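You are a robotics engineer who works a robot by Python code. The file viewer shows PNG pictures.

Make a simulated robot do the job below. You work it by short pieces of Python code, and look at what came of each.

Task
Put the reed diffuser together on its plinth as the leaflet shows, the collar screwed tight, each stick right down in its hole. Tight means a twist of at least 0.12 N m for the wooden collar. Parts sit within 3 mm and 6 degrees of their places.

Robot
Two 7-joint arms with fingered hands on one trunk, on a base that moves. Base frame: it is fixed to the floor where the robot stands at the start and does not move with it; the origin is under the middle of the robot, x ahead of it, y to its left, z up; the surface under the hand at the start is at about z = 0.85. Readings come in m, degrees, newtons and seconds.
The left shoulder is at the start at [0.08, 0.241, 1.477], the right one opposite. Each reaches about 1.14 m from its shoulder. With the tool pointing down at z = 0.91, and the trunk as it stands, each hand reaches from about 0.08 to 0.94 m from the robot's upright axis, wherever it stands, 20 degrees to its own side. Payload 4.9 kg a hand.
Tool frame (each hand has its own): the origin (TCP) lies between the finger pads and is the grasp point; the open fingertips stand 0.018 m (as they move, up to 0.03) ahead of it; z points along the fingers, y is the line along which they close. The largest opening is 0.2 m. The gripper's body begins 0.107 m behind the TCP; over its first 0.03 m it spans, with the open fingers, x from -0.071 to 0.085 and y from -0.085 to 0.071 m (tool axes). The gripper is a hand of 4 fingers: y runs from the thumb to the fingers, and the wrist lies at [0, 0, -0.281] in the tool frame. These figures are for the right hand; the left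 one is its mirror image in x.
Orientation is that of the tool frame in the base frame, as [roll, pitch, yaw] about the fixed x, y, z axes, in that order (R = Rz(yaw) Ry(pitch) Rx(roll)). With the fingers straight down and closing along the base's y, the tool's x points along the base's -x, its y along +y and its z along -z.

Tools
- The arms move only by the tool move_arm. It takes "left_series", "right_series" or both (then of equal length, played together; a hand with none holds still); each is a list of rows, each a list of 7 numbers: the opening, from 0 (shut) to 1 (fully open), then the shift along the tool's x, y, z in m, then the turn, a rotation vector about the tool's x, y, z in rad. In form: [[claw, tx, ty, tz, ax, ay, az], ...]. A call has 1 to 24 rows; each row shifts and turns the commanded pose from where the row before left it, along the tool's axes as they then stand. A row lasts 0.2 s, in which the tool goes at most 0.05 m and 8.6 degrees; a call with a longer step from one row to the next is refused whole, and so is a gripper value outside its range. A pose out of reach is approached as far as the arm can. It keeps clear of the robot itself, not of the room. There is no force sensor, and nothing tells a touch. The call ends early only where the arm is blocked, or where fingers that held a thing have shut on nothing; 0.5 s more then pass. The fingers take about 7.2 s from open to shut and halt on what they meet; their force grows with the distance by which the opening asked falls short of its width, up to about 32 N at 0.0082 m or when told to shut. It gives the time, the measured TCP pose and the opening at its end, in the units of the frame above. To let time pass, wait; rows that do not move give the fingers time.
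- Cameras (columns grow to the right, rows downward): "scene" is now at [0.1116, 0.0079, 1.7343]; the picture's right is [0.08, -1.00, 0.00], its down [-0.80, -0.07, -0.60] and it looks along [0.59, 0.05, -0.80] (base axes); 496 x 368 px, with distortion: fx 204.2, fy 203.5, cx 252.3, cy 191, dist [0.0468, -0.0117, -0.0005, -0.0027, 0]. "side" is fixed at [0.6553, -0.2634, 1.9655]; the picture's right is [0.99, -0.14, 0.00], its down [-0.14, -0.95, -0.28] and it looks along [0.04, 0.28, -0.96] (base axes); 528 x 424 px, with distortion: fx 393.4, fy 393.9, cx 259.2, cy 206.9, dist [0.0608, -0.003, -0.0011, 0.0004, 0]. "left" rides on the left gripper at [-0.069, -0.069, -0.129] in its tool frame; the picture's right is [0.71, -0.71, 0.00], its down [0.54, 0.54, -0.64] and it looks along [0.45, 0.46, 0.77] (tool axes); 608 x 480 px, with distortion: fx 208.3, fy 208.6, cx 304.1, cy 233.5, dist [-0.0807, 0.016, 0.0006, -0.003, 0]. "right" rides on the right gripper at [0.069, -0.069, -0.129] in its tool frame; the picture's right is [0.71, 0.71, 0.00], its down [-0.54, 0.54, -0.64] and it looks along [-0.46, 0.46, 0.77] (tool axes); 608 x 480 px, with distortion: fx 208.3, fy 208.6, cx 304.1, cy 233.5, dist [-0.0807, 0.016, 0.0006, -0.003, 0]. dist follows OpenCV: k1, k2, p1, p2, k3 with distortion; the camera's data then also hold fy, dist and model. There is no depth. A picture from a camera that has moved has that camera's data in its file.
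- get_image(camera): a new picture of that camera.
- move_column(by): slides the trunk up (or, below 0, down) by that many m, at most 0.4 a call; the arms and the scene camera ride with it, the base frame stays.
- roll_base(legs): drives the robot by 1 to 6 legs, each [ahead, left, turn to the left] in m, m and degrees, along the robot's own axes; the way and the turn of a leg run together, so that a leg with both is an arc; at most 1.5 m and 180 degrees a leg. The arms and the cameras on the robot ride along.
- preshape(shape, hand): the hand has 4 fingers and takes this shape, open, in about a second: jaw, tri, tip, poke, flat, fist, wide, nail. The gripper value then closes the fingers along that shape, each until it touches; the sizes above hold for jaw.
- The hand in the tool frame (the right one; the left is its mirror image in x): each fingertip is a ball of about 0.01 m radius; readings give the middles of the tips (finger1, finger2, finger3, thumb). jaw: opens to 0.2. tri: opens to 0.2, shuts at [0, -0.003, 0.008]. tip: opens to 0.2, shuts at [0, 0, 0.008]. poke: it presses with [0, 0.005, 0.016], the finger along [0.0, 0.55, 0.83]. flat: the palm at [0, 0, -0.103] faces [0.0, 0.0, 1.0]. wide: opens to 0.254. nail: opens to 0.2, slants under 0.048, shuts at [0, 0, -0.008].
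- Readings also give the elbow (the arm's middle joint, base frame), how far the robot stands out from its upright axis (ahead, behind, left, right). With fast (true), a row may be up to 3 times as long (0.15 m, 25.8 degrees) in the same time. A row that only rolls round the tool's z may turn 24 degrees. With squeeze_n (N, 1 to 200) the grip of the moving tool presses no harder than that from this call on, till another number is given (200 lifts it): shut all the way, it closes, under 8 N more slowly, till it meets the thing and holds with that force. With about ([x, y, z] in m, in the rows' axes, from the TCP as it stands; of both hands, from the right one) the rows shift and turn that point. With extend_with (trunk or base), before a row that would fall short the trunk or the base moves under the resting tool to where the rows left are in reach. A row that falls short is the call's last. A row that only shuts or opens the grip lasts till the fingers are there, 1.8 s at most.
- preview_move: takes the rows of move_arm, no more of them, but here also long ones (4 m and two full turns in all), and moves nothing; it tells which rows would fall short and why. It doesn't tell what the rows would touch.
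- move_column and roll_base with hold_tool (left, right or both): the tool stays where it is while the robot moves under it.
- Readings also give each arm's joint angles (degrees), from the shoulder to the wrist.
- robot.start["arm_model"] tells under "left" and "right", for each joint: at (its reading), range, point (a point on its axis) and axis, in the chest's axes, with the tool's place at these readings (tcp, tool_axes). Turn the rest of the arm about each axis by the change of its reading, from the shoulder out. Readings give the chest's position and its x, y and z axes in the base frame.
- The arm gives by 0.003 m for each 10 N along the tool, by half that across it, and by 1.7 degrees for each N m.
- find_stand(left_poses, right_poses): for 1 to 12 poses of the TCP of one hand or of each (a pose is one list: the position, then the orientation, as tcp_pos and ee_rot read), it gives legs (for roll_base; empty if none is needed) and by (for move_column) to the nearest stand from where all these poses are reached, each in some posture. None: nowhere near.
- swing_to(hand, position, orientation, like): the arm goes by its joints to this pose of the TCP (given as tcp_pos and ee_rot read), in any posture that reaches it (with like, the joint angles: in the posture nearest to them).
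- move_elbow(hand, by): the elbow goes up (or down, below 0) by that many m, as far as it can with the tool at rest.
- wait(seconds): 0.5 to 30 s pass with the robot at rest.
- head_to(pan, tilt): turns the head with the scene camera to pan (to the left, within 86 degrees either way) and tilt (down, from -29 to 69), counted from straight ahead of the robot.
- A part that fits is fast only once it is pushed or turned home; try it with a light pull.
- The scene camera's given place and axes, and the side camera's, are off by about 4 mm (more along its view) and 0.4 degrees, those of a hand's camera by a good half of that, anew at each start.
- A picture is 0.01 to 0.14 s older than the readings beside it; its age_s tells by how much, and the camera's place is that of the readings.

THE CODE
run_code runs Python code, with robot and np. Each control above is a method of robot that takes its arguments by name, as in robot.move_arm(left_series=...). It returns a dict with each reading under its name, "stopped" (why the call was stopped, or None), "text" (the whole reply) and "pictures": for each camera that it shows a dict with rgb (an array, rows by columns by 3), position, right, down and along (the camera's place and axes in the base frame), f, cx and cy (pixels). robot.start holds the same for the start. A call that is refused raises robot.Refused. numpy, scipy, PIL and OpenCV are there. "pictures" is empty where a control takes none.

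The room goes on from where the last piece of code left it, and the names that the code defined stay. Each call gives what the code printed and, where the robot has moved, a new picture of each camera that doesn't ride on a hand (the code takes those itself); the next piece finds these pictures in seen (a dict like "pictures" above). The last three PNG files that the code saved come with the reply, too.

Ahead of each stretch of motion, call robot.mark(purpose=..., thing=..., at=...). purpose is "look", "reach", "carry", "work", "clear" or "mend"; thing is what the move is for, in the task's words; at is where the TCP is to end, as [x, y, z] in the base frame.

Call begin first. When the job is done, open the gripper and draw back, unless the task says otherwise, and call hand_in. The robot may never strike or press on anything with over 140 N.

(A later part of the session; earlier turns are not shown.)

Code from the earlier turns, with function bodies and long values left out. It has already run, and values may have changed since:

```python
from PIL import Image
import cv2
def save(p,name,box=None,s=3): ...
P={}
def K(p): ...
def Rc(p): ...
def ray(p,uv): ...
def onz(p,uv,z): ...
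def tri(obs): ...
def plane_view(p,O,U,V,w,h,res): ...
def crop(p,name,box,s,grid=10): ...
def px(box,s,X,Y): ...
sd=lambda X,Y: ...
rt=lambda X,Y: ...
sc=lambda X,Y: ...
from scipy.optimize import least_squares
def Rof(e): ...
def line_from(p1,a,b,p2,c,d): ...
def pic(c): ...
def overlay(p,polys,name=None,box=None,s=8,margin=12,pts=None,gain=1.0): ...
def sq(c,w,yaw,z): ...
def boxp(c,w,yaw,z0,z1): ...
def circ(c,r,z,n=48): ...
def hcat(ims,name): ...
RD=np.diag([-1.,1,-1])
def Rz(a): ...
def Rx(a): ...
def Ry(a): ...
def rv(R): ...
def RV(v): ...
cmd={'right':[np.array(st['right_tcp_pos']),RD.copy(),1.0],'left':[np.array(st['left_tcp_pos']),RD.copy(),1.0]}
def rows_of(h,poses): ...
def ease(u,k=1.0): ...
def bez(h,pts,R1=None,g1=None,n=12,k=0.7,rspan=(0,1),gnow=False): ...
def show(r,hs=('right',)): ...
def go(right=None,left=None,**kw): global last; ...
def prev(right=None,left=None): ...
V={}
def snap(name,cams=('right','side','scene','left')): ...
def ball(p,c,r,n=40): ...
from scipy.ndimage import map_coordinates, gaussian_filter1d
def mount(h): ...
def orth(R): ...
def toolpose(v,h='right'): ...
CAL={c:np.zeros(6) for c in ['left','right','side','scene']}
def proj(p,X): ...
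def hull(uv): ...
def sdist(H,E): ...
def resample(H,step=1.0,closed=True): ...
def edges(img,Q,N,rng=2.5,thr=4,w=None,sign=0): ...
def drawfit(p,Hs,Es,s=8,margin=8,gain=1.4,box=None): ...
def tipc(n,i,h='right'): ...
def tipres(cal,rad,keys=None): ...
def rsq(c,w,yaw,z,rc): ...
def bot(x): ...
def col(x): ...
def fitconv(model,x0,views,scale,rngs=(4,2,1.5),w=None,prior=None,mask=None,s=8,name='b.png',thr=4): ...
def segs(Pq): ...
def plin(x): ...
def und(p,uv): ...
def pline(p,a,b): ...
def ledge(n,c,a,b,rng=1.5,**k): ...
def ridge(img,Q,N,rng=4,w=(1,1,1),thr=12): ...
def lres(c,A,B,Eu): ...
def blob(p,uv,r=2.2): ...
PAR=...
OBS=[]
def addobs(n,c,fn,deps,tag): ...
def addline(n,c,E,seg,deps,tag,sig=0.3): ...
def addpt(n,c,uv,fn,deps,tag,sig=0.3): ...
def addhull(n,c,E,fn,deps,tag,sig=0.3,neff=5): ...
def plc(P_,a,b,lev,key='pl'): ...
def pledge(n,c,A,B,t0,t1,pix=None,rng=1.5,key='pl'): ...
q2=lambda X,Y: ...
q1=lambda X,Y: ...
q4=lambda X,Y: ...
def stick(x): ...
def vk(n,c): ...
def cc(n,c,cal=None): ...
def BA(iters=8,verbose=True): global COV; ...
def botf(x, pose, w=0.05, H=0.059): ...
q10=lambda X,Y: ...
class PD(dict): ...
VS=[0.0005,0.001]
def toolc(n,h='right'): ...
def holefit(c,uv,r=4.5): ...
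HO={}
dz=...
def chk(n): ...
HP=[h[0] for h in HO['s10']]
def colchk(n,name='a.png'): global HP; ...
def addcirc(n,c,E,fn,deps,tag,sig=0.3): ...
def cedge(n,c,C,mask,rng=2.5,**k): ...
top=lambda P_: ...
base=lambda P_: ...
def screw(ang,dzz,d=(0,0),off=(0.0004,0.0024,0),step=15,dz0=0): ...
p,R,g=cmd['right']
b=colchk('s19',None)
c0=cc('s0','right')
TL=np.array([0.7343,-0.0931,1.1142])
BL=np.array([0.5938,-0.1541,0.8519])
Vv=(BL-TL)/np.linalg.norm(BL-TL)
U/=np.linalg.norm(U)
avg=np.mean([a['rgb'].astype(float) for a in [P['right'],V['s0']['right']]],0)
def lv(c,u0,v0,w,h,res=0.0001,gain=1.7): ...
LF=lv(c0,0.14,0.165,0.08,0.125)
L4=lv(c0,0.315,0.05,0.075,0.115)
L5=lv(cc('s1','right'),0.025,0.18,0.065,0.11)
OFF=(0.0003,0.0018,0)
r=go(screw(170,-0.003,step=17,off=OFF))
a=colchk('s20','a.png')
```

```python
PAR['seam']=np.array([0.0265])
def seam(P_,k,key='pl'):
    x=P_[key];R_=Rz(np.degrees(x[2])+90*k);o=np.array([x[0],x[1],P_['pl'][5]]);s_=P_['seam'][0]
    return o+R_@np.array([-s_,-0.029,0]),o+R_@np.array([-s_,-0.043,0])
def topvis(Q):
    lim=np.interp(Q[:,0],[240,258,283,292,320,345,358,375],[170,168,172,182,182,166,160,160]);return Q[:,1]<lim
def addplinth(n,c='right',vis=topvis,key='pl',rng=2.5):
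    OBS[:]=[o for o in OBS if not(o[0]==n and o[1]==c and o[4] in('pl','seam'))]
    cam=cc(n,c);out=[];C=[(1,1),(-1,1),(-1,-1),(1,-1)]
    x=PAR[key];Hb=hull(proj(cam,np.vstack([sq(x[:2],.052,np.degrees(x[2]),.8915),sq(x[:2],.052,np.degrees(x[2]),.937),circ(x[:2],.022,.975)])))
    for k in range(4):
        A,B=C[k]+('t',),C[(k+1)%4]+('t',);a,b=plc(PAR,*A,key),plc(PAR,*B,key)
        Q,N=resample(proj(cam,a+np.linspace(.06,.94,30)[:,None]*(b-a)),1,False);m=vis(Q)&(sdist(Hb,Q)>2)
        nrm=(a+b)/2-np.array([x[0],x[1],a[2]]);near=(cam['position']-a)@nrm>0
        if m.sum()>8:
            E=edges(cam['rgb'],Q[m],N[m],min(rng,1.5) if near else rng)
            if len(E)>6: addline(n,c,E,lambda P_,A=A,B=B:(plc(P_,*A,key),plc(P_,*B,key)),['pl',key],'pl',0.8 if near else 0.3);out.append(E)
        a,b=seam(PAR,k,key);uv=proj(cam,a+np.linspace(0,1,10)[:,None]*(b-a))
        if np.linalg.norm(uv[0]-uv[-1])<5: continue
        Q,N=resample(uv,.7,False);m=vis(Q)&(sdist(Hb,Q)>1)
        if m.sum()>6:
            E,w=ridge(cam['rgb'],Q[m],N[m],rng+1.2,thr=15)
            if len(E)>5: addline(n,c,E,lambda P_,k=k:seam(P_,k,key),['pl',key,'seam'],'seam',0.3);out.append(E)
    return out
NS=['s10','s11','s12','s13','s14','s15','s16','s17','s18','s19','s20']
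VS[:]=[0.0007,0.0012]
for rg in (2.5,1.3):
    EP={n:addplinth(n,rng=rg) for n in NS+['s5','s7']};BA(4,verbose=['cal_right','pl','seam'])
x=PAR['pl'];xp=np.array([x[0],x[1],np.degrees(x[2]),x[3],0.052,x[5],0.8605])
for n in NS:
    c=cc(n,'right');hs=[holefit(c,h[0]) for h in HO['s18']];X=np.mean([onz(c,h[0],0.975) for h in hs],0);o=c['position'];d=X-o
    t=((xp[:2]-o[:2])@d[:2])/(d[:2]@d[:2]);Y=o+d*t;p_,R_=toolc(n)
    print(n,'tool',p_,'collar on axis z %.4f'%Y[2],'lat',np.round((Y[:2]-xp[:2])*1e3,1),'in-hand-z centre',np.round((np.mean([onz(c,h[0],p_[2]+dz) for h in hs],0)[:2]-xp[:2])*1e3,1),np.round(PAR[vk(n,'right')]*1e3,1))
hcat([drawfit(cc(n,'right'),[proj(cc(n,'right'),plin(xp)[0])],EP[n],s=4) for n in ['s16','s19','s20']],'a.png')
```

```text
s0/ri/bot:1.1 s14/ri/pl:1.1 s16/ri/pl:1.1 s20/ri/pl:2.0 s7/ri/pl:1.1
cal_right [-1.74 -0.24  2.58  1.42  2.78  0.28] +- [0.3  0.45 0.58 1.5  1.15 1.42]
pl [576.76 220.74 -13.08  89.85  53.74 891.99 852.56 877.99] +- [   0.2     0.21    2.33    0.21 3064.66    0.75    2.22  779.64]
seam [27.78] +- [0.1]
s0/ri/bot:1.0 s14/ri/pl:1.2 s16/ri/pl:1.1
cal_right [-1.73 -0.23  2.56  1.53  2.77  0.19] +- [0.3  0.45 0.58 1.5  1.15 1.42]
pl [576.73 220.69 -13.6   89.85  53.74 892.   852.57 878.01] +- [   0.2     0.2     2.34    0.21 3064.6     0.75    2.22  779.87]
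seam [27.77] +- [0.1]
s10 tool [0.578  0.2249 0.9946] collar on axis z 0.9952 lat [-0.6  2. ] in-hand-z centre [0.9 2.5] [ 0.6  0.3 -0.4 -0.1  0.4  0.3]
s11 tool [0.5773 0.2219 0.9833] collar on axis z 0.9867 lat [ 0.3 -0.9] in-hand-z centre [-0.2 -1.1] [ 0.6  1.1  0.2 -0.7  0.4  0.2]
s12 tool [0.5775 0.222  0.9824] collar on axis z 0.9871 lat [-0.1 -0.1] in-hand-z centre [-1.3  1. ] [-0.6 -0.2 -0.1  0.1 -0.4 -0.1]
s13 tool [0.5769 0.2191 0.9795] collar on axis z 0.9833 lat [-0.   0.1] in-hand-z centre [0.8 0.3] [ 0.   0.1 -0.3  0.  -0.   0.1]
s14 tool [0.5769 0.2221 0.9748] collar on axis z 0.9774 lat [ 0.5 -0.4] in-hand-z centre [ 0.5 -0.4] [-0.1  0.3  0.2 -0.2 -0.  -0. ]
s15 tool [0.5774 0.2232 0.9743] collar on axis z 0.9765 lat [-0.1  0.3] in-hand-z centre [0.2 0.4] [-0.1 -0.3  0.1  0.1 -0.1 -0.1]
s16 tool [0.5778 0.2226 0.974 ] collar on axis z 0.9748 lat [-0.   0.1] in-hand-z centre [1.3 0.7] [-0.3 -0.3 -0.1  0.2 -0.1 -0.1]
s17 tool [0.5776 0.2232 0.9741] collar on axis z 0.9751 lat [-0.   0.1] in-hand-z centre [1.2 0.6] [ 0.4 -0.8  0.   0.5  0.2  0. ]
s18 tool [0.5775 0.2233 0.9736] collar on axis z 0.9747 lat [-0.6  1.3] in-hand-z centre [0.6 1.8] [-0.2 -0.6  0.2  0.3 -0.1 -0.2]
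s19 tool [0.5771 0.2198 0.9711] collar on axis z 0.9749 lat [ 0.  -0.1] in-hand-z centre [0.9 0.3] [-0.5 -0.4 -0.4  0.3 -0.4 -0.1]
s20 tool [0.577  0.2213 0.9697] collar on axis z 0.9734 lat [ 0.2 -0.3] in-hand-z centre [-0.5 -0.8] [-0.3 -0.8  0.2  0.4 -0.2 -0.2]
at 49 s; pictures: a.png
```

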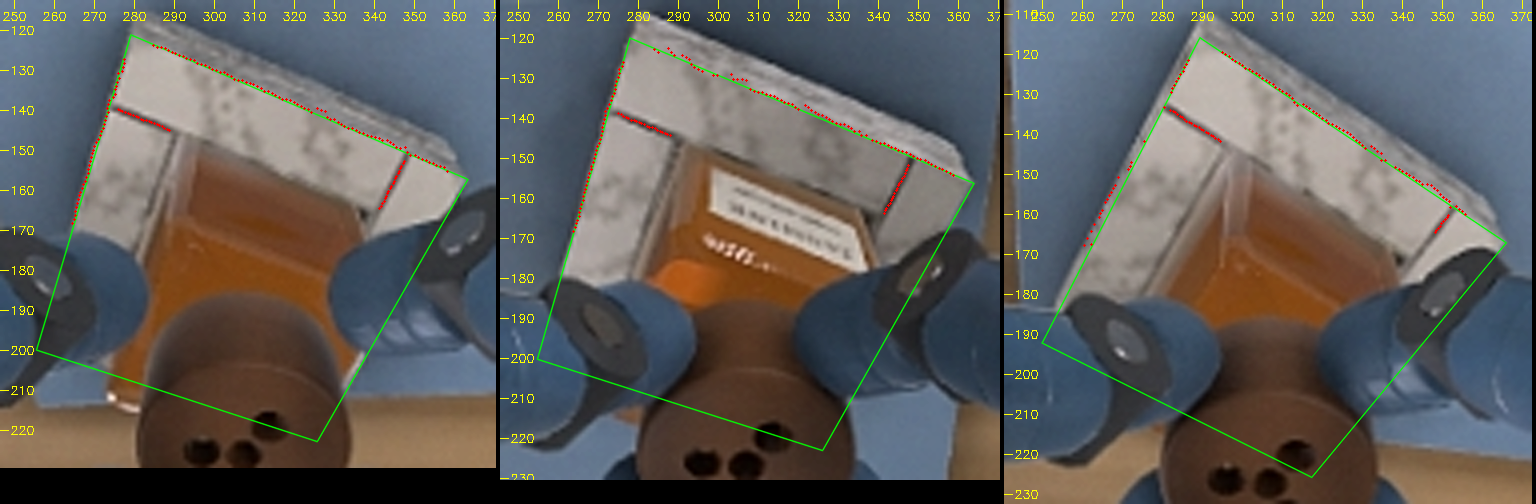

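```python
def colz(n,hp=None,key='pl'):
    for rg in (2.5,1.3):
        addplinth(n,rng=rg,key=key);locview(n)
    c=cc(n,'right');hs=[holefit(c,h) for h in (hp if hp is not None else HP)];HO[n]=hs;X=np.mean([onz(c,h[0],0.972) for h in hs],0);o=c['position'];d=X-o
    t=((xp[:2]-o[:2])@d[:2])/(d[:2]@d[:2]);Y=o+d*t;p_,R_=toolc(n)
    az=[np.degrees(np.arctan2(*(onz(c,h[0],0.972)-X)[1::-1])) for h in hs[1:]]
    print(n,'tool',p_,'collar on axis z %.4f'%Y[2],'lat',np.round((Y[:2]-xp[:2])*1e3,1),'hole az',np.round(az,1),np.round(PAR[vk(n,'right')]*1e3,1))
def locview(n,c='right',sig=None):
    ob=[o for o in OBS if o[0]==n and o[1]==c];sig=np.array([VS[0]]*3+[VS[1]]*3) if sig is None else sig
    f=lambda x:np.concatenate([np.atleast_1d(o[2](PAR,cc(n,c,CAL[c]+x))) for o in ob]+[x/sig])
    s=least_squares(f,np.zeros(6),x_scale=1e-3,loss='soft_l1',f_scale=1.0);PAR[vk(n,c)]=s.x;return s.cost
p,R,g=cmd['right'];r=go([(p+[0,0,.002],R,0.0),(p+[0,0,.004],R,0.0),(p+[0,0,.004],R,0.27)]);chk('s21');colz('s21')
r=go(screw(-355,0.0,step=22.5,off=OFF));chk('s22');colz('s22')
hcat([crop(V[n]['right'],None,(240,100,380,260),5) for n in ['s21','s22']],'a.png')
```

```text
t 50.2 stopped None chest [0.0045, 0.0046, 1.4761]
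right pos [0.577, 0.2232, 0.9692] rot [179.9, 0.2, -13.7] gap 0.0539 | err mm [-1.5 -0.1 -0.8] deg [-0.05  0.22  0.3 ]
  tips [[0.0363, -0.0003, 0.0085], [0.0004, 0.0364, 0.0077], [-0.0363, 0.0001, 0.0081], [0.0008, -0.0358, 0.008]] 
  q [-19.2, 38.1, -38.0, 80.5, 24.0, -110.2, 163.4] elbow [0.3554, -0.116, 1.1442]
camtool [0.5748 0.2225 0.9703] err [-3.7 -0.8  0.3] [0.02 0.12 0.21]
s21 tool [0.5756 0.2225 0.97  ] collar on axis z 0.9737 lat [ 0. -0.] hole az [ 115.5   -5.  -124.8] [ 0.4 -0.7 -0.2  0.3  0.2  0.2]
t 53.9 stopped None chest [0.0062, 0.0039, 1.4774]
right pos [0.577, 0.2219, 0.9717] rot [179.7, -0.2, -18.4] gap 0.0542 | err mm [-1.6 -1.4  1.7] deg [-0.35 -0.09  0.6 ]
  tips [[0.0363, -0.0003, 0.0085], [0.0004, 0.0364, 0.0077], [-0.0363, 0.0001, 0.0081], [0.0008, -0.0358, 0.008]] 
  q [-2.4, 70.2, -94.8, 80.6, 70.8, -82.5, -166.3] elbow [0.4967, -0.1834, 1.3253]
camtool [0.5734 0.2224 0.9705] err [-5.3 -0.9  0.5] [-0.34  0.02  0.47]
s22 tool [0.5755 0.2211 0.9697] collar on axis z 0.9729 lat [ 0.2 -0.4] hole az [ 115.8   -5.6 -125.3] [ 2.  -1.5 -0.2  0.4  0.4  0.2]
at 54 s; pictures: scene, side, a.png
```

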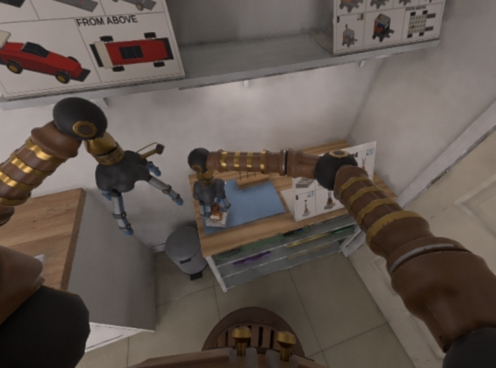

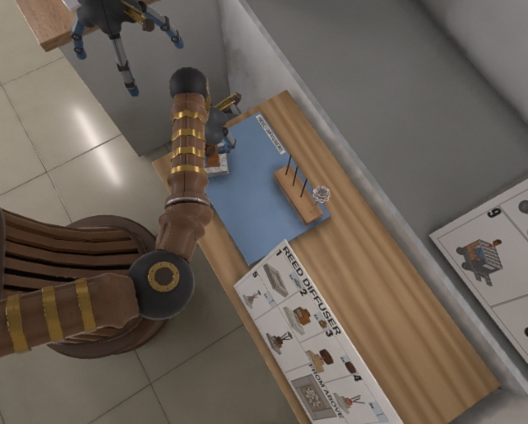

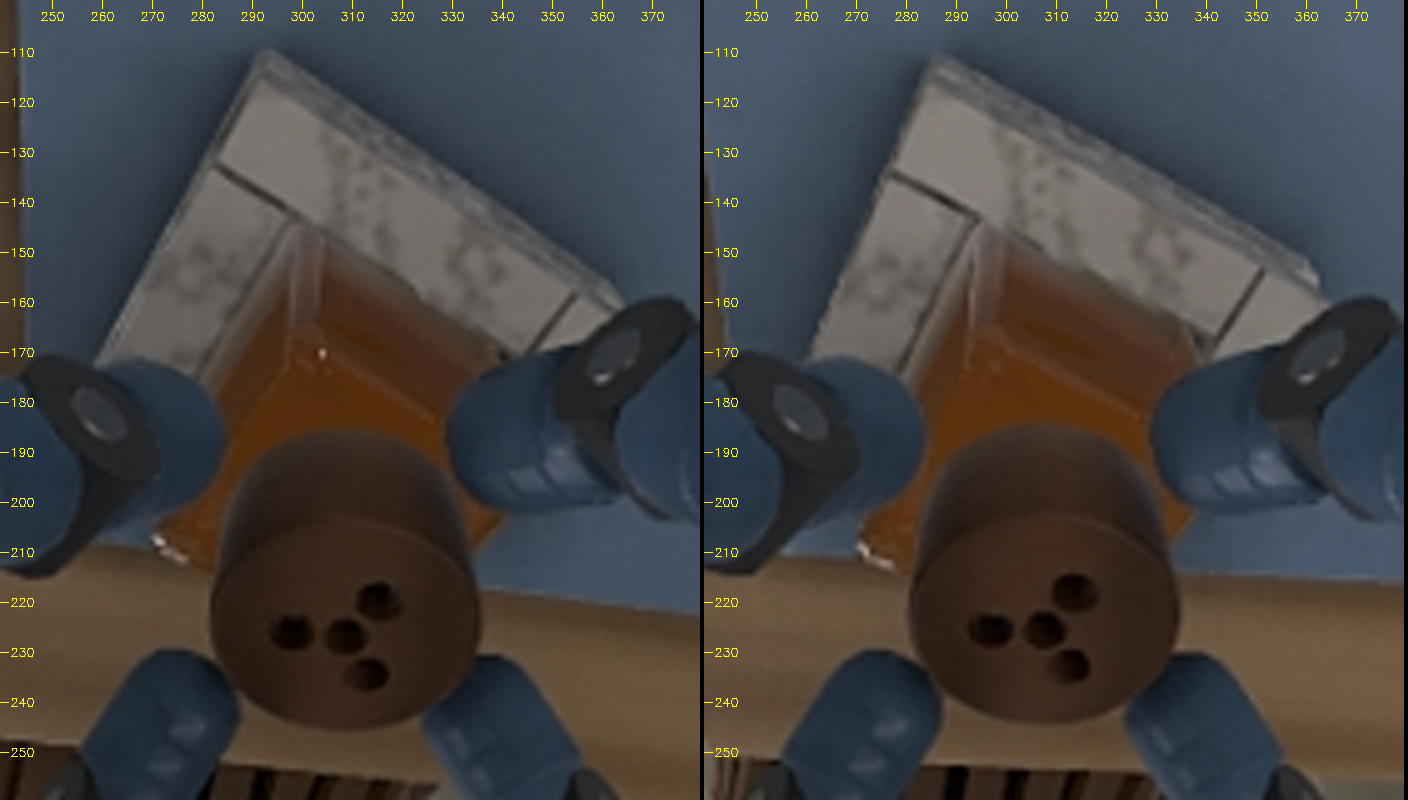

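```python
def plyaw(n):
    # yaw of plinth seen in view n, relative to the stored pose
    c=cc(n,'right');best=[]
    g=cv2.GaussianBlur(c['rgb'].astype(np.float32),(0,0),0.7);rb=g[...,0]-g[...,2]*.8
    for a in np.arange(-60,6,.5):
        q0=sq(xp[:2],.084,xp[2]+a,xp[5]);q1=sq(xp[:2],.108,xp[2]+a,xp[5]);t=np.linspace(0,1,25)[:,None]
        A=proj(c,np.vstack([q0[i]*(1-t)+q0[i+1]*t for i in range(4)]));B=proj(c,np.vstack([q1[i]*(1-t)+q1[i+1]*t for i in range(4)]));m=topvis(A)&topvis(B)
        best.append((np.mean(np.clip(map_coordinates(rb,A[m].T[::-1],order=1)-map_coordinates(rb,B[m].T[::-1],order=1),-20,20)),a))
    b=np.array(best);return b[b[:,0]>b[:,0].max()-.3,1].mean()
def holeang(n):
    c=cc(n,'right');p_,R_=toolc(n);g=cv2.GaussianBlur(c['rgb'][...,0].astype(np.float32),(0,0),2.0);z=p_[2]+dz;best=(1e9,)
    m0=onz(c,np.mean(HP,0),z)
    for dx in np.arange(-.0015,.0016,.0005):
      for dy in np.arange(-.0015,.0016,.0005):
        a=np.arange(-70,50,1.)[:,None]+np.array([0,120,240]);m=m0+[dx,dy,0]
        X=m+0.0082*np.stack([np.cos(np.radians(a)),np.sin(np.radians(a)),0*a],-1)@R_.T
        s=map_coordinates(g,proj(c,X.reshape(-1,3)).T[::-1],order=1).reshape(-1,3).sum(1)+map_coordinates(g,proj(c,m).T[::-1],order=1)
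        if s.min()<best[0]: best=(s.min(),a[s.argmin(),0])
    return best[1]
print([(plyaw(n),holeang(n)) for n in ['s19','s20','s22']])
p,R,g=cmd['right'];r=go([(p+[.001,0,0],R,0.27),(p+[.001,0,0],R,0.0)]);chk('s23');a0=holeang('s23');ims=[]
for i in range(6):
    r=go(screw(58,-0.0004,step=19.5,off=OFF,dz0=-0.002 if i==0 else 0));n='s24_%d'%i;chk(n);ya,ha=plyaw(n),holeang(n);print('>>>',i,'plinth',ya,'holes',ha-a0)
    ims.append(drawfit(cc(n,'right'),[proj(cc(n,'right'),plin(xp)[0])],[],s=3,box=(245,105,370,255),gain=1.6))
    if r['stopped'] or abs(ya)>3 or abs(ha-a0)>4: break
hcat(ims[-4:],'a.png')
```

```text
[(np.float64(-3.6666666666666665), np.float64(-13.0)), (np.float64(-2.3125), np.float64(-12.0)), (np.float64(-1.5), np.float64(-16.0))]
t 55.4 stopped None chest [0.0061, 0.0036, 1.4774]
right pos [0.5779, 0.2203, 0.9697] rot [179.7, -0.1, -19.0] gap 0.0352 | err mm [-1.7 -3.  -0.3] deg [-0.32  0.   -0.  ]
  tips [[0.028, 0.0003, 0.008], [0.0001, 0.0289, 0.0081], [-0.0284, -0.0007, 0.0071], [-0.0006, -0.027, 0.0085]] 
  q [-2.4, 70.1, -94.7, 80.4, 70.8, -82.5, -166.1] elbow [0.4978, -0.1812, 1.3215]
camtool [0.5775 0.2217 0.9702] err [-2.1 -1.6  0.2] [-0.24  0.04  0.08]
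t 56.4 stopped None chest [0.0055, 0.003, 1.4767]
right pos [0.5794, 0.2203, 0.9694] rot [179.6, 0.2, -76.8] gap 0.0357 | err mm [-1.6 -1.9  1.8] deg [0.1  0.43 0.2 ]
  tips [[0.0279, 0.0006, 0.0065], [-0.0008, 0.0282, 0.0084], [-0.0272, -0.0001, 0.0078], [-0.0006, -0.027, 0.0085]] 
  q [-2.0, 66.0, -89.5, 80.0, 66.5, -86.1, -110.6] elbow [0.4905, -0.1871, 1.2929]
camtool [0.5789 0.2216 0.9694] err [-2.1 -0.6  1.8] [0.24 0.31 0.08]
>>> 0 plinth 0.0 holes 0.0
t 57.4 stopped None chest [0.0058, 0.003, 1.4762]
right pos [0.5794, 0.2203, 0.9695] rot [179.7, -0.3, -135.1] gap 0.0357 | err mm [-1.4 -0.1  2.3] deg [ 0.    0.42 -0.1 ]
  tips [[0.0279, 0.0006, 0.0065], [-0.0008, 0.0282, 0.0084], [-0.0272, -0.0001, 0.0078], [-0.0006, -0.027, 0.0085]] 
  q [-2.1, 61.0, -83.1, 80.3, 60.5, -91.1, -54.6] elbow [0.4728, -0.1834, 1.2629]
camtool [0.5784 0.2197 0.9695] err [-2.4 -0.8  2.3] [ 0.09  0.28 -0.1 ]
>>> 1 plinth 2.75 holes 0.0
t 58.4 stopped None chest [0.0057, 0.0032, 1.4767]
right pos [0.5779, 0.2196, 0.9678] rot [179.8, 0.0, 166.7] gap 0.0357 | err mm [-1.3 -0.1  1. ] deg [ 0.19 -0.05 -0.3 ]
  tips [[0.0279, 0.0006, 0.0065], [0.0014, 0.0278, 0.0088], [-0.0272, -0.0001, 0.0078], [-0.0006, -0.027, 0.0085]] 
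  q [-3.3, 54.4, -74.4, 81.1, 51.9, -96.8, 0.1] elbow [0.4499, -0.1821, 1.2248]
camtool [0.5777 0.2183 0.9679] err [-1.6 -1.4  1.1] [ 0.12 -0.09 -0.35]
>>> 2 plinth 3.5 holes 0.0
at 58 s; pictures: scene, side, a.png
```

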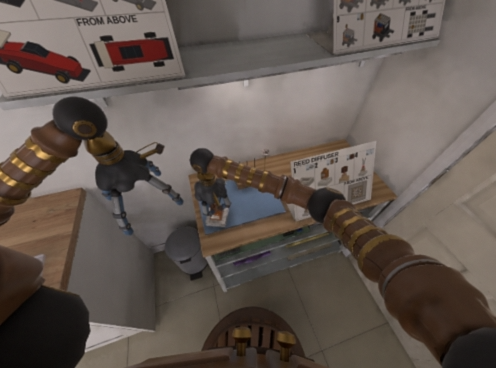

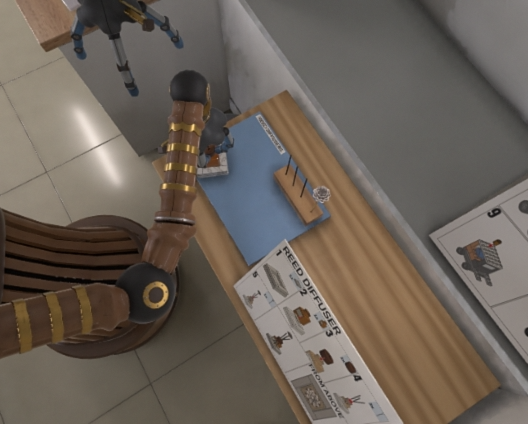

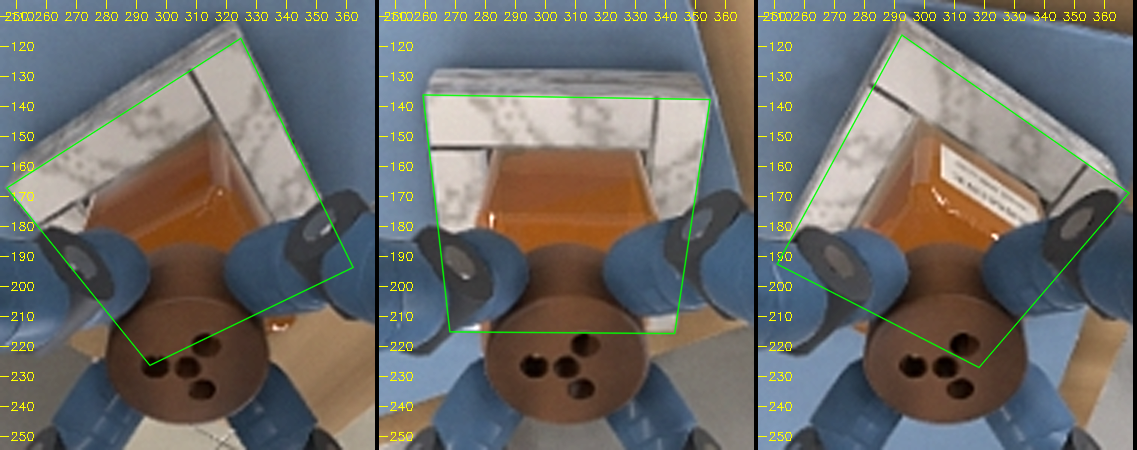

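```python
def strokes(tag,angs,dz0=0,pitch=0.003):
    ims=[]
    for i,a in enumerate(angs):
        r=go(screw(a,-pitch*a/360,step=20,off=OFF,dz0=dz0 if i==0 else 0));n='%s_%d'%(tag,i);chk(n);ya,ha=plyaw(n),holeang(n);print('>>>',n,'plinth',ya,'holes',ha-a0)
        ims.append(drawfit(cc(n,'right'),[proj(cc(n,'right'),plin(xp)[0])],[],s=3,box=(245,105,370,255),gain=1.6))
        if r['stopped'] or ya<-6 or abs(ha-a0)>4: hcat(ims[-4:],'a.png');return False
    hcat(ims[-4:],'a.png');return True
ok=strokes('s25',[60,60,60],dz0=-0.0005)
```

```text
t 59.5 stopped None chest [0.0054, 0.0032, 1.4772]
right pos [0.576, 0.2194, 0.9673] rot [180.0, -0.2, 106.8] gap 0.036 | err mm [-1.7 -1.3  1.5] deg [ 0.19  0.06 -0.2 ]
  tips [[0.0279, 0.0006, 0.0065], [0.0007, 0.0279, 0.0076], [-0.0272, -0.0001, 0.0078], [-0.0006, -0.027, 0.0085]] 
  q [-6.4, 48.1, -64.3, 80.9, 43.4, -102.0, 55.2] elbow [0.4177, -0.1679, 1.1922]
camtool [0.5764 0.2187 0.9681] err [-1.3 -2.   2.3] [ 0.16 -0.06 -0.16]
>>> s25_0 plinth 4.25 holes 0.0
t 60.5 stopped None chest [0.0052, 0.0032, 1.4764]
right pos [0.5769, 0.2216, 0.9667] rot [-179.9, 0.3, 46.7] gap 0.0362 | err mm [-0.9 -0.9  1.4] deg [-0.15  0.28 -0.3 ]
  tips [[0.0279, 0.0006, 0.0065], [0.0021, 0.027, 0.0077], [-0.0272, -0.0001, 0.0078], [-0.0006, -0.027, 0.0085]] 
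  q [-12.1, 42.4, -51.5, 80.4, 33.5, -106.8, 109.1] elbow [0.3906, -0.1406, 1.1626]
camtool [0.5765 0.2212 0.967 ] err [-1.4 -1.3  1.7] [-0.05  0.17 -0.31]
>>> s25_1 plinth -1.0 holes 1.0
t 61.5 stopped None chest [0.0055, 0.0035, 1.4766]
right pos [0.577, 0.2217, 0.9665] rot [-179.9, 0.2, -13.0] gap 0.0363 | err mm [-2.5 -1.6  1.7] deg [ 0.14  0.17 -0.  ]
  tips [[0.0279, 0.0006, 0.0065], [0.0021, 0.027, 0.0077], [-0.0272, -0.0001, 0.0078], [-0.0006, -0.027, 0.0085]] 
  q [-18.5, 38.2, -39.1, 80.3, 24.6, -109.7, 162.9] elbow [0.3536, -0.1202, 1.1432]
camtool [0.5762 0.221  0.9666] err [-3.2 -2.3  1.8] [-0.01  0.23  0.11]
>>> s25_2 plinth -3.5 holes -1.0
at 61 s; pictures: scene, side, a.png
```

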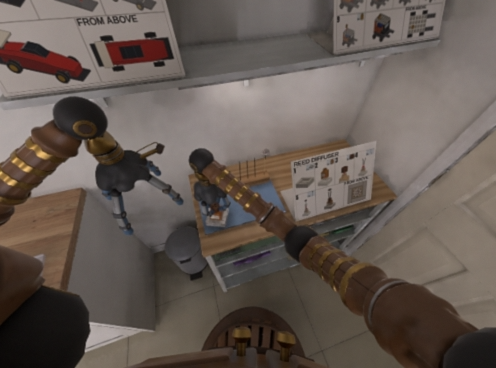

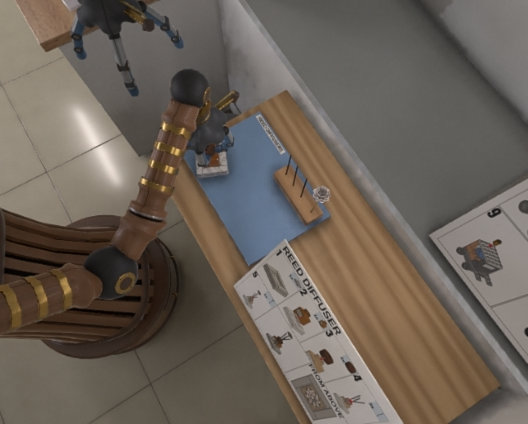

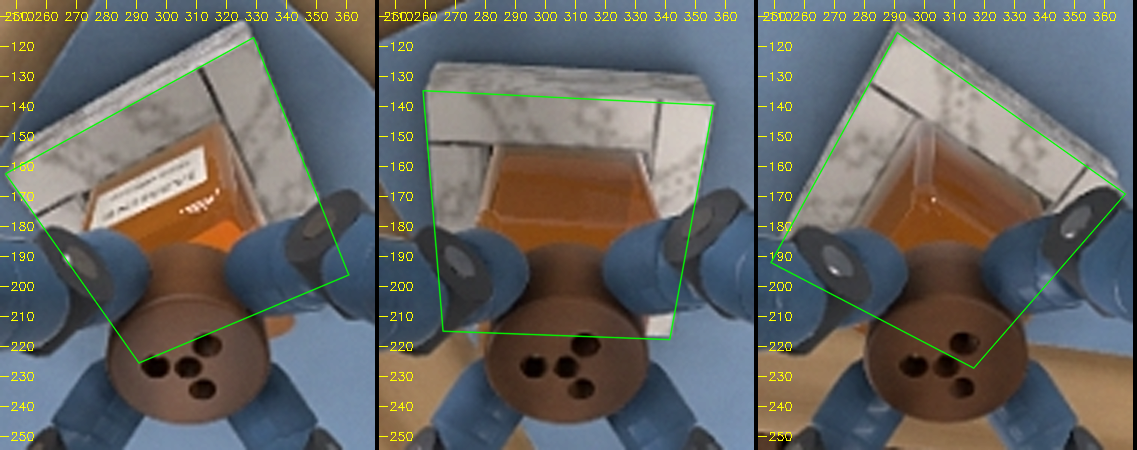

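```python
def regrip(tag,ang=-355,up=0.0015):
    global a0
    p,R,g=cmd['right'];go([(p+[0,0,up],R,0.0),(p+[0,0,up],R,0.27)]);chk(tag+'a');colz(tag+'a')
    go(screw(ang,0.0,step=22.5,off=OFF));chk(tag+'b')
    p,R,g=cmd['right'];go([(p,R,0.0)]);chk(tag+'c');a0=holeang(tag+'c')
regrip('s26')
ok=strokes('s27',[100,60,60,45,45,45],dz0=-0.002)
```

```text
t 62.8 stopped None chest [0.0057, 0.0033, 1.4766]
right pos [0.5772, 0.2216, 0.9665] rot [-179.9, 0.3, -13.0] gap 0.0533 | err mm [-2.3 -1.7  0.2] deg [ 0.16  0.27 -0.  ]
  tips [[0.0382, -0.0002, 0.0082], [0.0002, 0.0367, 0.0077], [-0.0361, -0.0003, 0.0078], [0.0, -0.0364, 0.0083]] 
  q [-18.5, 38.2, -39.1, 80.2, 24.7, -109.8, 162.9] elbow [0.3536, -0.1202, 1.1432]
camtool [0.5764 0.2209 0.9666] err [-3.1 -2.4  0.3] [-0.02  0.35  0.15]
s26a tool [0.5762 0.2212 0.9666] collar on axis z 0.9703 lat [ 0.1 -0.1] hole az [ 122.4    1.7 -118.4] [-0.3  0.1 -0.  -0.  -0.2 -0.1]
t 66.5 stopped None chest [0.0058, 0.0036, 1.475]
right pos [0.5785, 0.222, 0.9667] rot [179.9, -0.1, -17.6] gap 0.0537 | err mm [-1.1 -1.3  0.4] deg [-0.13 -0.06  0.4 ]
  tips [[0.0382, -0.0002, 0.0082], [0.0002, 0.0367, 0.0077], [-0.0361, -0.0003, 0.0078], [0.0, -0.0364, 0.0083]] 
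  q [-2.4, 70.7, -95.7, 80.3, 71.5, -81.4, -167.4] elbow [0.4978, -0.1806, 1.3264]
camtool [0.5787 0.2213 0.9652] err [-0.9 -2.  -1.1] [-0.15 -0.15  0.36]
t 68.1 stopped None chest [0.0059, 0.0039, 1.475]
right pos [0.5786, 0.2223, 0.9663] rot [179.9, -0.2, -18.0] gap 0.0381 | err mm [-1. -1. -0.] deg [-0.16 -0.16 -0.  ]
  tips [[0.0261, -0.0005, 0.0075], [0.0002, 0.0299, 0.0075], [-0.0293, 0.0002, 0.0067], [0.0, -0.0263, 0.0075]] 
  q [-2.4, 70.7, -95.7, 80.2, 71.4, -81.4, -167.1] elbow [0.4978, -0.1806, 1.3264]
camtool [0.5783 0.2219 0.9665] err [-1.3 -1.4  0.2] [-0.15 -0.01  0.13]
t 69.6 stopped None chest [0.0053, 0.004, 1.4781]
right pos [0.5797, 0.2196, 0.9642] rot [179.8, 0.1, -117.5] gap 0.0382 | err mm [-1.4 -1.3  0.7] deg [0.18 0.13 0.5 ]
  tips [[0.025, -0.0021, 0.0063], [0.0023, 0.0296, 0.0069], [-0.0288, 0.0029, 0.0071], [0.0, -0.0263, 0.0075]] 
  q [-1.8, 62.3, -85.6, 80.2, 62.0, -88.8, -71.4] elbow [0.4766, -0.1838, 1.273]
camtool [0.5777 0.2201 0.9638] err [-3.4 -0.9  0.4] [0.3  0.16 0.68]
>>> s27_0 plinth -52.75 holes -30.0
at 70 s; pictures: scene, side, a.png
```

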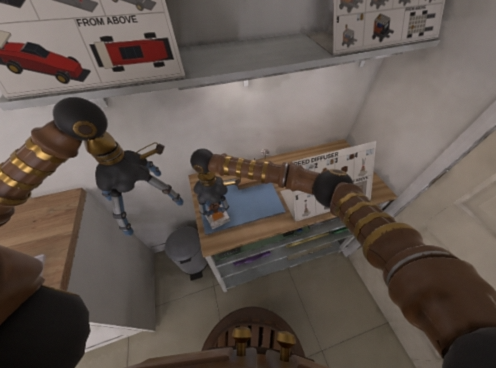

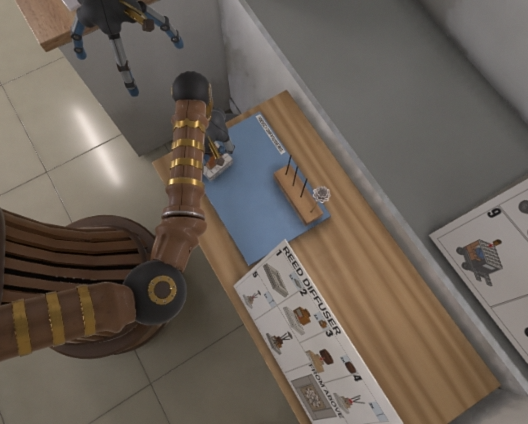

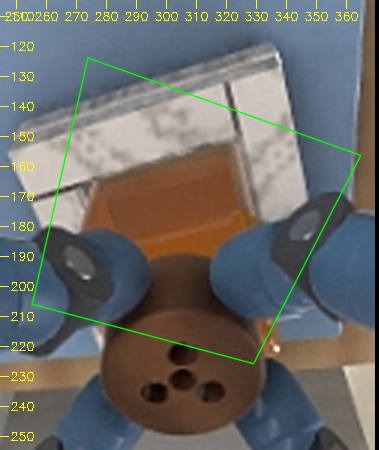

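```python
p,R,g=cmd['right']
robot.mark(purpose='clear',thing='wooden collar',at=[0.578,0.221,0.965])
r=go([(p+[0,0,.001],R,0.36)]);c=chk('s28')
hcat([crop(V[n]['right'],None,(235,100,380,265),5) for n in ['s27_0','s28']],'a.png')
hcat([crop(V['s28']['scene'],None,(190,180,250,240),10),crop(V['s28']['side'],None,(175,125,255,195),9),crop(V['s28']['left'],None,(270,0,370,70),6)],'b.png')
```

```text
t 70.3 stopped None chest [0.0057, 0.0042, 1.478]
right pos [0.5801, 0.2195, 0.9643] rot [179.8, 0.1, -117.6] gap 0.0418 | err mm [-1.  -1.4 -0.2] deg [0.18 0.13 0.4 ]
  tips [[0.0274, -0.0019, 0.0071], [0.0016, 0.0308, 0.0082], [-0.032, 0.0029, 0.008], [0.0003, -0.0276, 0.0081]] 
  q [-1.9, 62.3, -85.6, 80.1, 62.0, -88.9, -71.3] elbow [0.4782, -0.1877, 1.274]
camtool [0.5793 0.2203 0.9633] err [-1.8 -0.6 -1.2] [0.21 0.17 0.4 ]
at 71 s; pictures: scene, side, a.png, b.png
```

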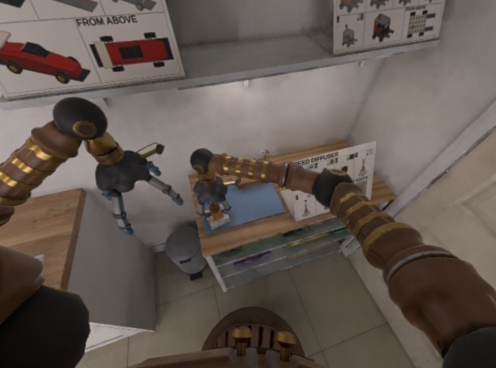

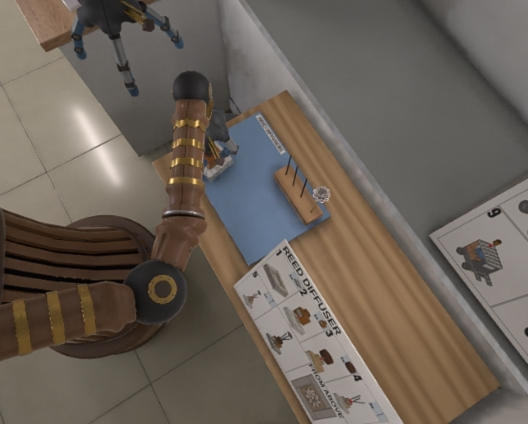

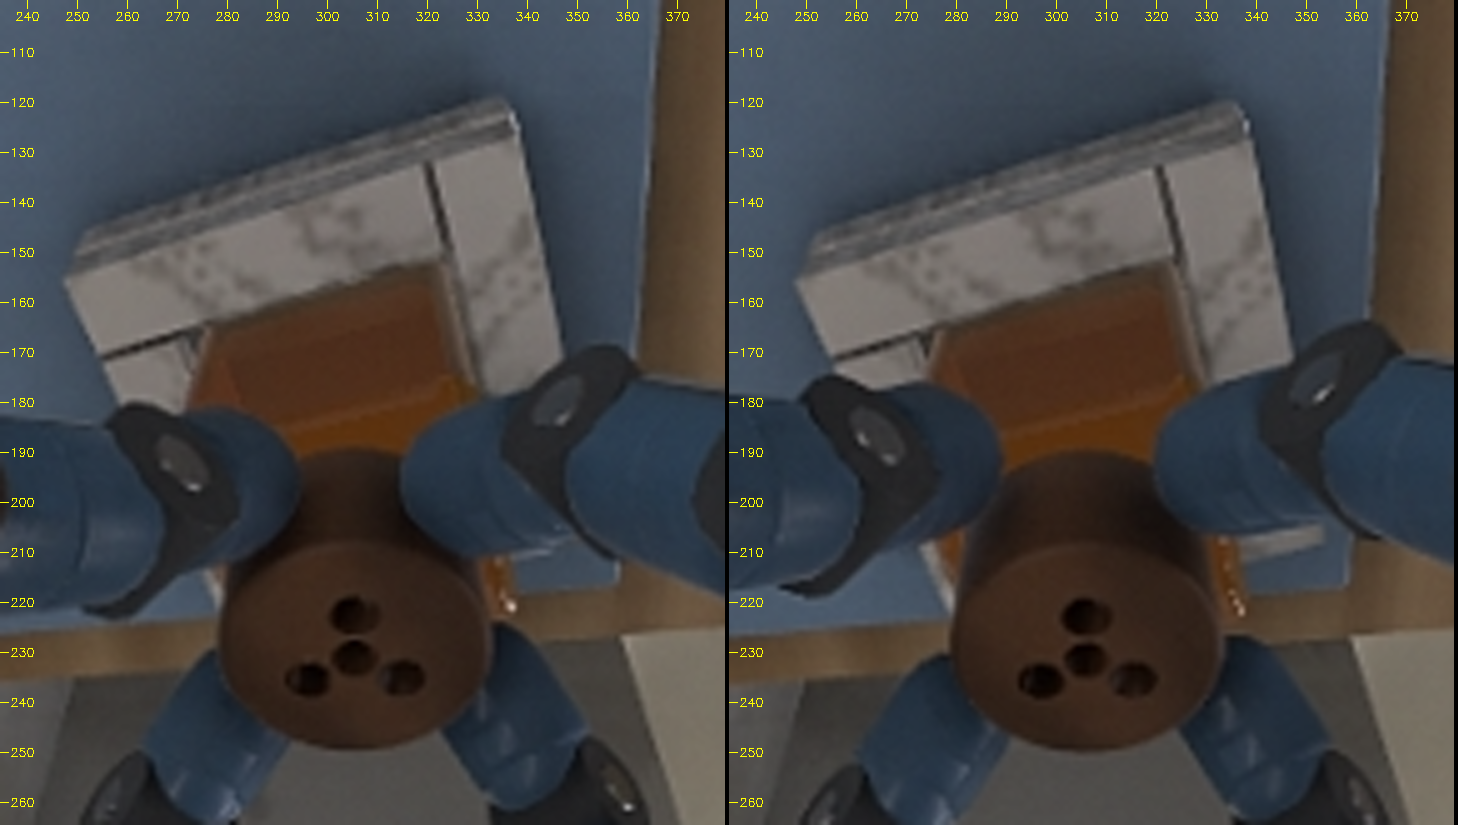

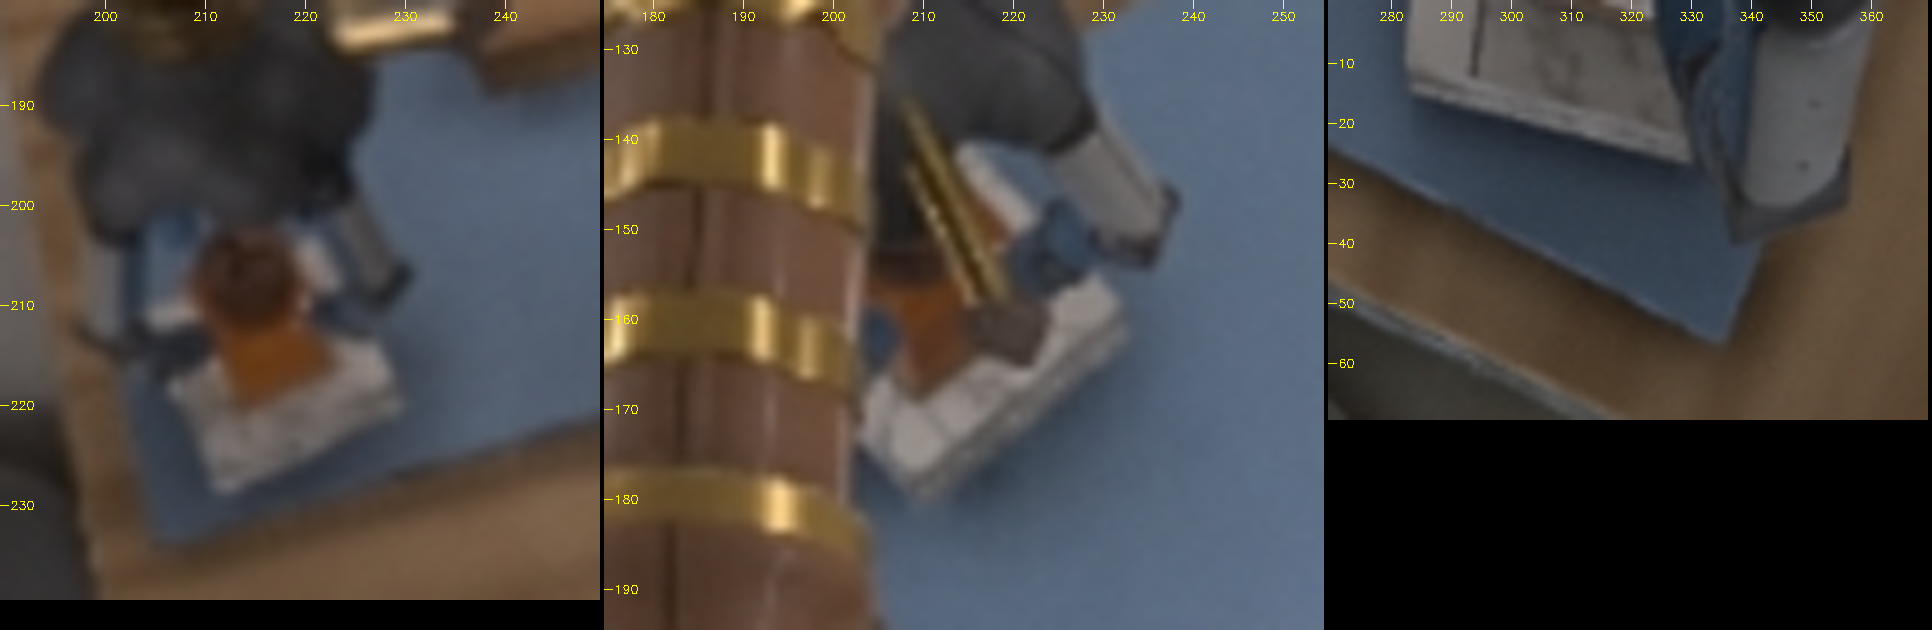

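```python
v=snap('s29');print(v['right']['position']-V['s28']['right']['position'])
PAR['pl2']=np.array([0.577,0.221,np.radians(-53.5)])
c=cc('s29','right');a=onz(c,(248,156),xp[5]);b=onz(c,(338.5,127),xp[5]);d=b-a;d/=np.linalg.norm(d);ce=(a+b)/2+np.cross(d,[0,0,1])*0.045;print(a,b,np.linalg.norm(b-a),ce,np.degrees(np.arctan2(d[1],d[0])))
PAR['pl2']=np.array([ce[0],ce[1],np.arctan2(d[1],d[0])+np.pi/2])
VS[:]=[0.0009,0.0012]
for rg in (2.5,1.3):
    EP={n:addplinth(n,rng=rg,key='pl2') for n in ['s28','s29']};BA(3,verbose=['pl2'])
x=PAR['pl2'];xp2=np.r_[x[:2],np.degrees(x[2]),xp[3:]];print(xp2,toolc('s29'),cmd['right'])
Image.fromarray(drawfit(cc('s29','right'),[proj(cc('s29','right'),plin(xp2)[0])],EP['s29'],s=6,margin=30,gain=1.8)).save('a.png')
```

```text
[-0.0001  0.      0.0001]
[0.6396 0.2104 0.892 ] [0.567  0.1603 0.892 ] 0.08820541186770495 [0.5778 0.2224 0.892 ] -145.4040891572265
s0/ri/bot:1.0 s14/ri/pl:1.2 s16/ri/pl:1.1
pl2 [ 578.4   222.59 -976.78] +- [0.74 0.75 6.86]
s0/ri/bot:1.1 s14/ri/pl:1.2 s16/ri/pl:1.1
pl2 [ 578.18  222.76 -975.93] +- [0.73 0.75 6.83]
[  0.5782   0.2228 -55.9169   0.0898   0.052    0.892    0.8605] (array([0.5792, 0.2204, 0.9635]), array([[-0.4636, -0.886 , -0.0029],
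       [-0.886 ,  0.4636,  0.0036],
       [-0.0019,  0.0043, -1.    ]])) [array([0.5811, 0.2209, 0.9645]), array([[-0.4695, -0.8829,  0.    ],
       [-0.8829,  0.4695,  0.    ],
       [ 0.    ,  0.    , -1.    ]]), 0.36]
at 71 s; pictures: a.png
```

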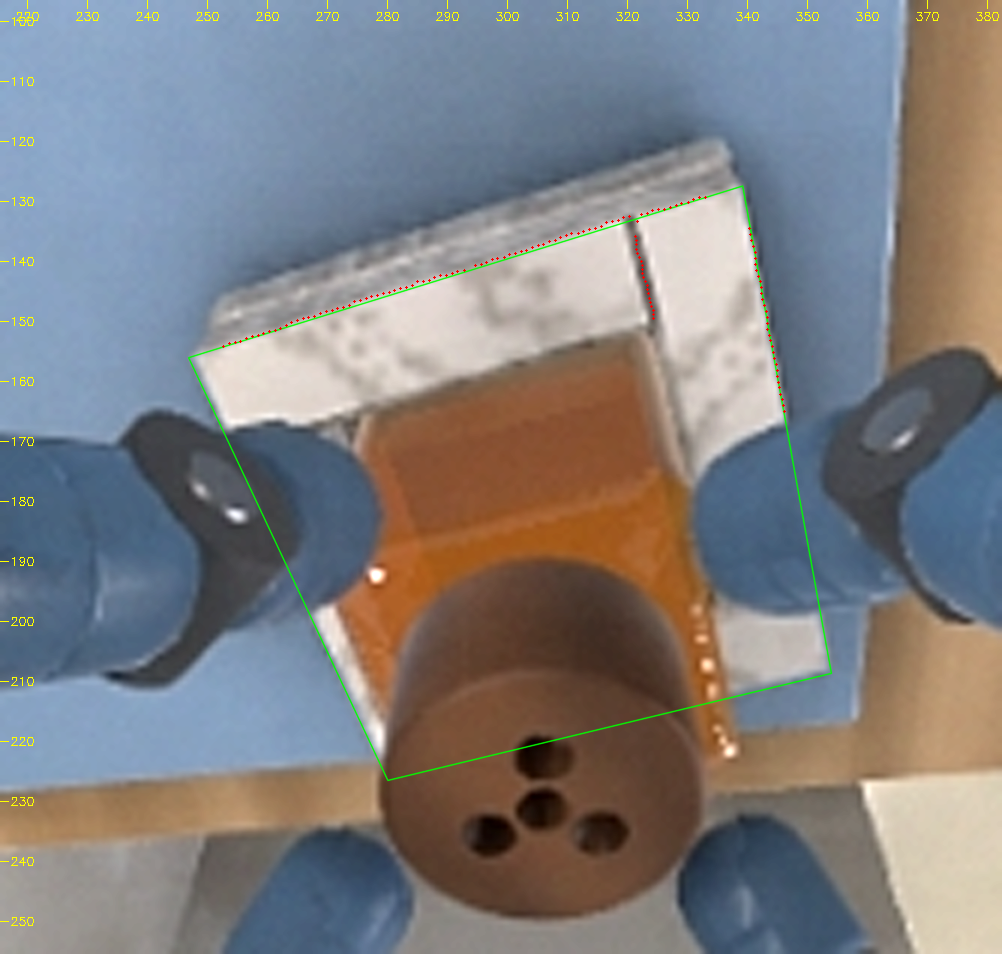

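```python
robot.mark(purpose='mend',thing='plinth',at=[0.578,0.222,0.928])
p,R,g=cmd['right'];R1=Rz(33.7)@RD;OB=(0,0.0013,0)
tg=np.array([0.5782+.0015,0.2228+.0007,0.928])-R1@OB
r=go(bez('right',[tg+[0,0,.036],tg+[0,0,.025],tg],R1,n=8,k=.3,rspan=(0,.55)));chk('s30')
assert not r['stopped']
r=go([(tg,R1,0.0)],squeeze_n=22);chk('s31')
assert 0.043<r['right_finger_gap']<0.052
r=go(screw(-54,0,off=OB,step=8));chk('s32')
p,R,g=cmd['right']
robot.mark(purpose='clear',thing='bottle',at=[0.578,0.222,1.02])
r=go([(p,R,0.31)]);chk('s33')
hcat([crop(V[n]['right'],None,(225,100,385,290),4) for n in ['s30','s32','s33']],'a.png')
```

```text
t 72.8 stopped None chest [0.0057, 0.0042, 1.4779]
right pos [0.5795, 0.2207, 0.9285] rot [-180.0, -0.2, -146.2] gap 0.0737 | err mm [-0.9 -1.7  0.5] deg [-0.11  0.17  0.1 ]
  tips [[0.0462, -0.0002, 0.0076], [0.0013, 0.0461, 0.0079], [-0.0453, 0.0002, 0.0074], [-0.0001, -0.045, 0.008]] 
  q [-3.3, 58.0, -83.1, 76.8, 57.3, -88.7, -45.4] elbow [0.4604, -0.1748, 1.2421]
camtool [0.5787 0.2221 0.9292] err [-1.7 -0.3  1.2] [-0.08  0.17  0.12]
t 74.7 stopped None chest [0.0058, 0.0044, 1.4779]
right pos [0.5791, 0.2211, 0.9287] rot [-180.0, -0.2, -146.2] gap 0.0498 | err mm [-1.3 -1.3  0.7] deg [-0.11  0.17  0.1 ]
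  tips [[0.0323, -0.001, 0.0071], [-0.0007, 0.0334, 0.0072], [-0.0329, -0.0007, 0.0074], [0.0002, -0.0321, 0.0071]] 
  q [-3.3, 57.9, -83.1, 76.7, 57.3, -88.6, -45.4] elbow [0.4604, -0.1748, 1.2421]
camtool [0.5791 0.2217 0.9271] err [-1.3 -0.7 -0.9] [-0.16  0.18  0.14]
t 76.5 stopped None chest [0.0064, 0.0051, 1.4762]
right pos [0.579, 0.2216, 0.9288] rot [180.0, -0.3, -92.3] gap 0.0496 | err mm [-2.  -1.8  0.8] deg [-0.3   0.01  0.  ]
  tips [[0.0324, 0.0, 0.0074], [-0.001, 0.0337, 0.0071], [-0.0333, -0.0015, 0.0068], [0.0002, -0.0321, 0.0071]] 
  q [-3.1, 62.8, -89.8, 76.7, 63.2, -84.2, -96.6] elbow [0.474, -0.1759, 1.2728]
camtool [0.579  0.2225 0.9269] err [-2.  -0.9 -1.1] [-0.2  -0.04 -0.06]
t 77.6 stopped None chest [0.0063, 0.0051, 1.4762]
right pos [0.5786, 0.2214, 0.9287] rot [179.9, -0.3, -92.2] gap 0.0634 | err mm [-2.4 -2.   0.7] deg [-0.3   0.11  0.1 ]
  tips [[0.0396, -0.0002, 0.008], [-0.0013, 0.0398, 0.0074], [-0.0397, -0.0003, 0.0085], [0.0002, -0.0415, 0.0082]] 
  q [-3.1, 62.8, -89.8, 76.6, 63.3, -84.3, -96.8] elbow [0.474, -0.1759, 1.2728]
camtool [0.577  0.2231 0.9276] err [-4.  -0.3 -0.4] [-0.26  0.2   0.25]
at 78 s; pictures: scene, side, a.png
```

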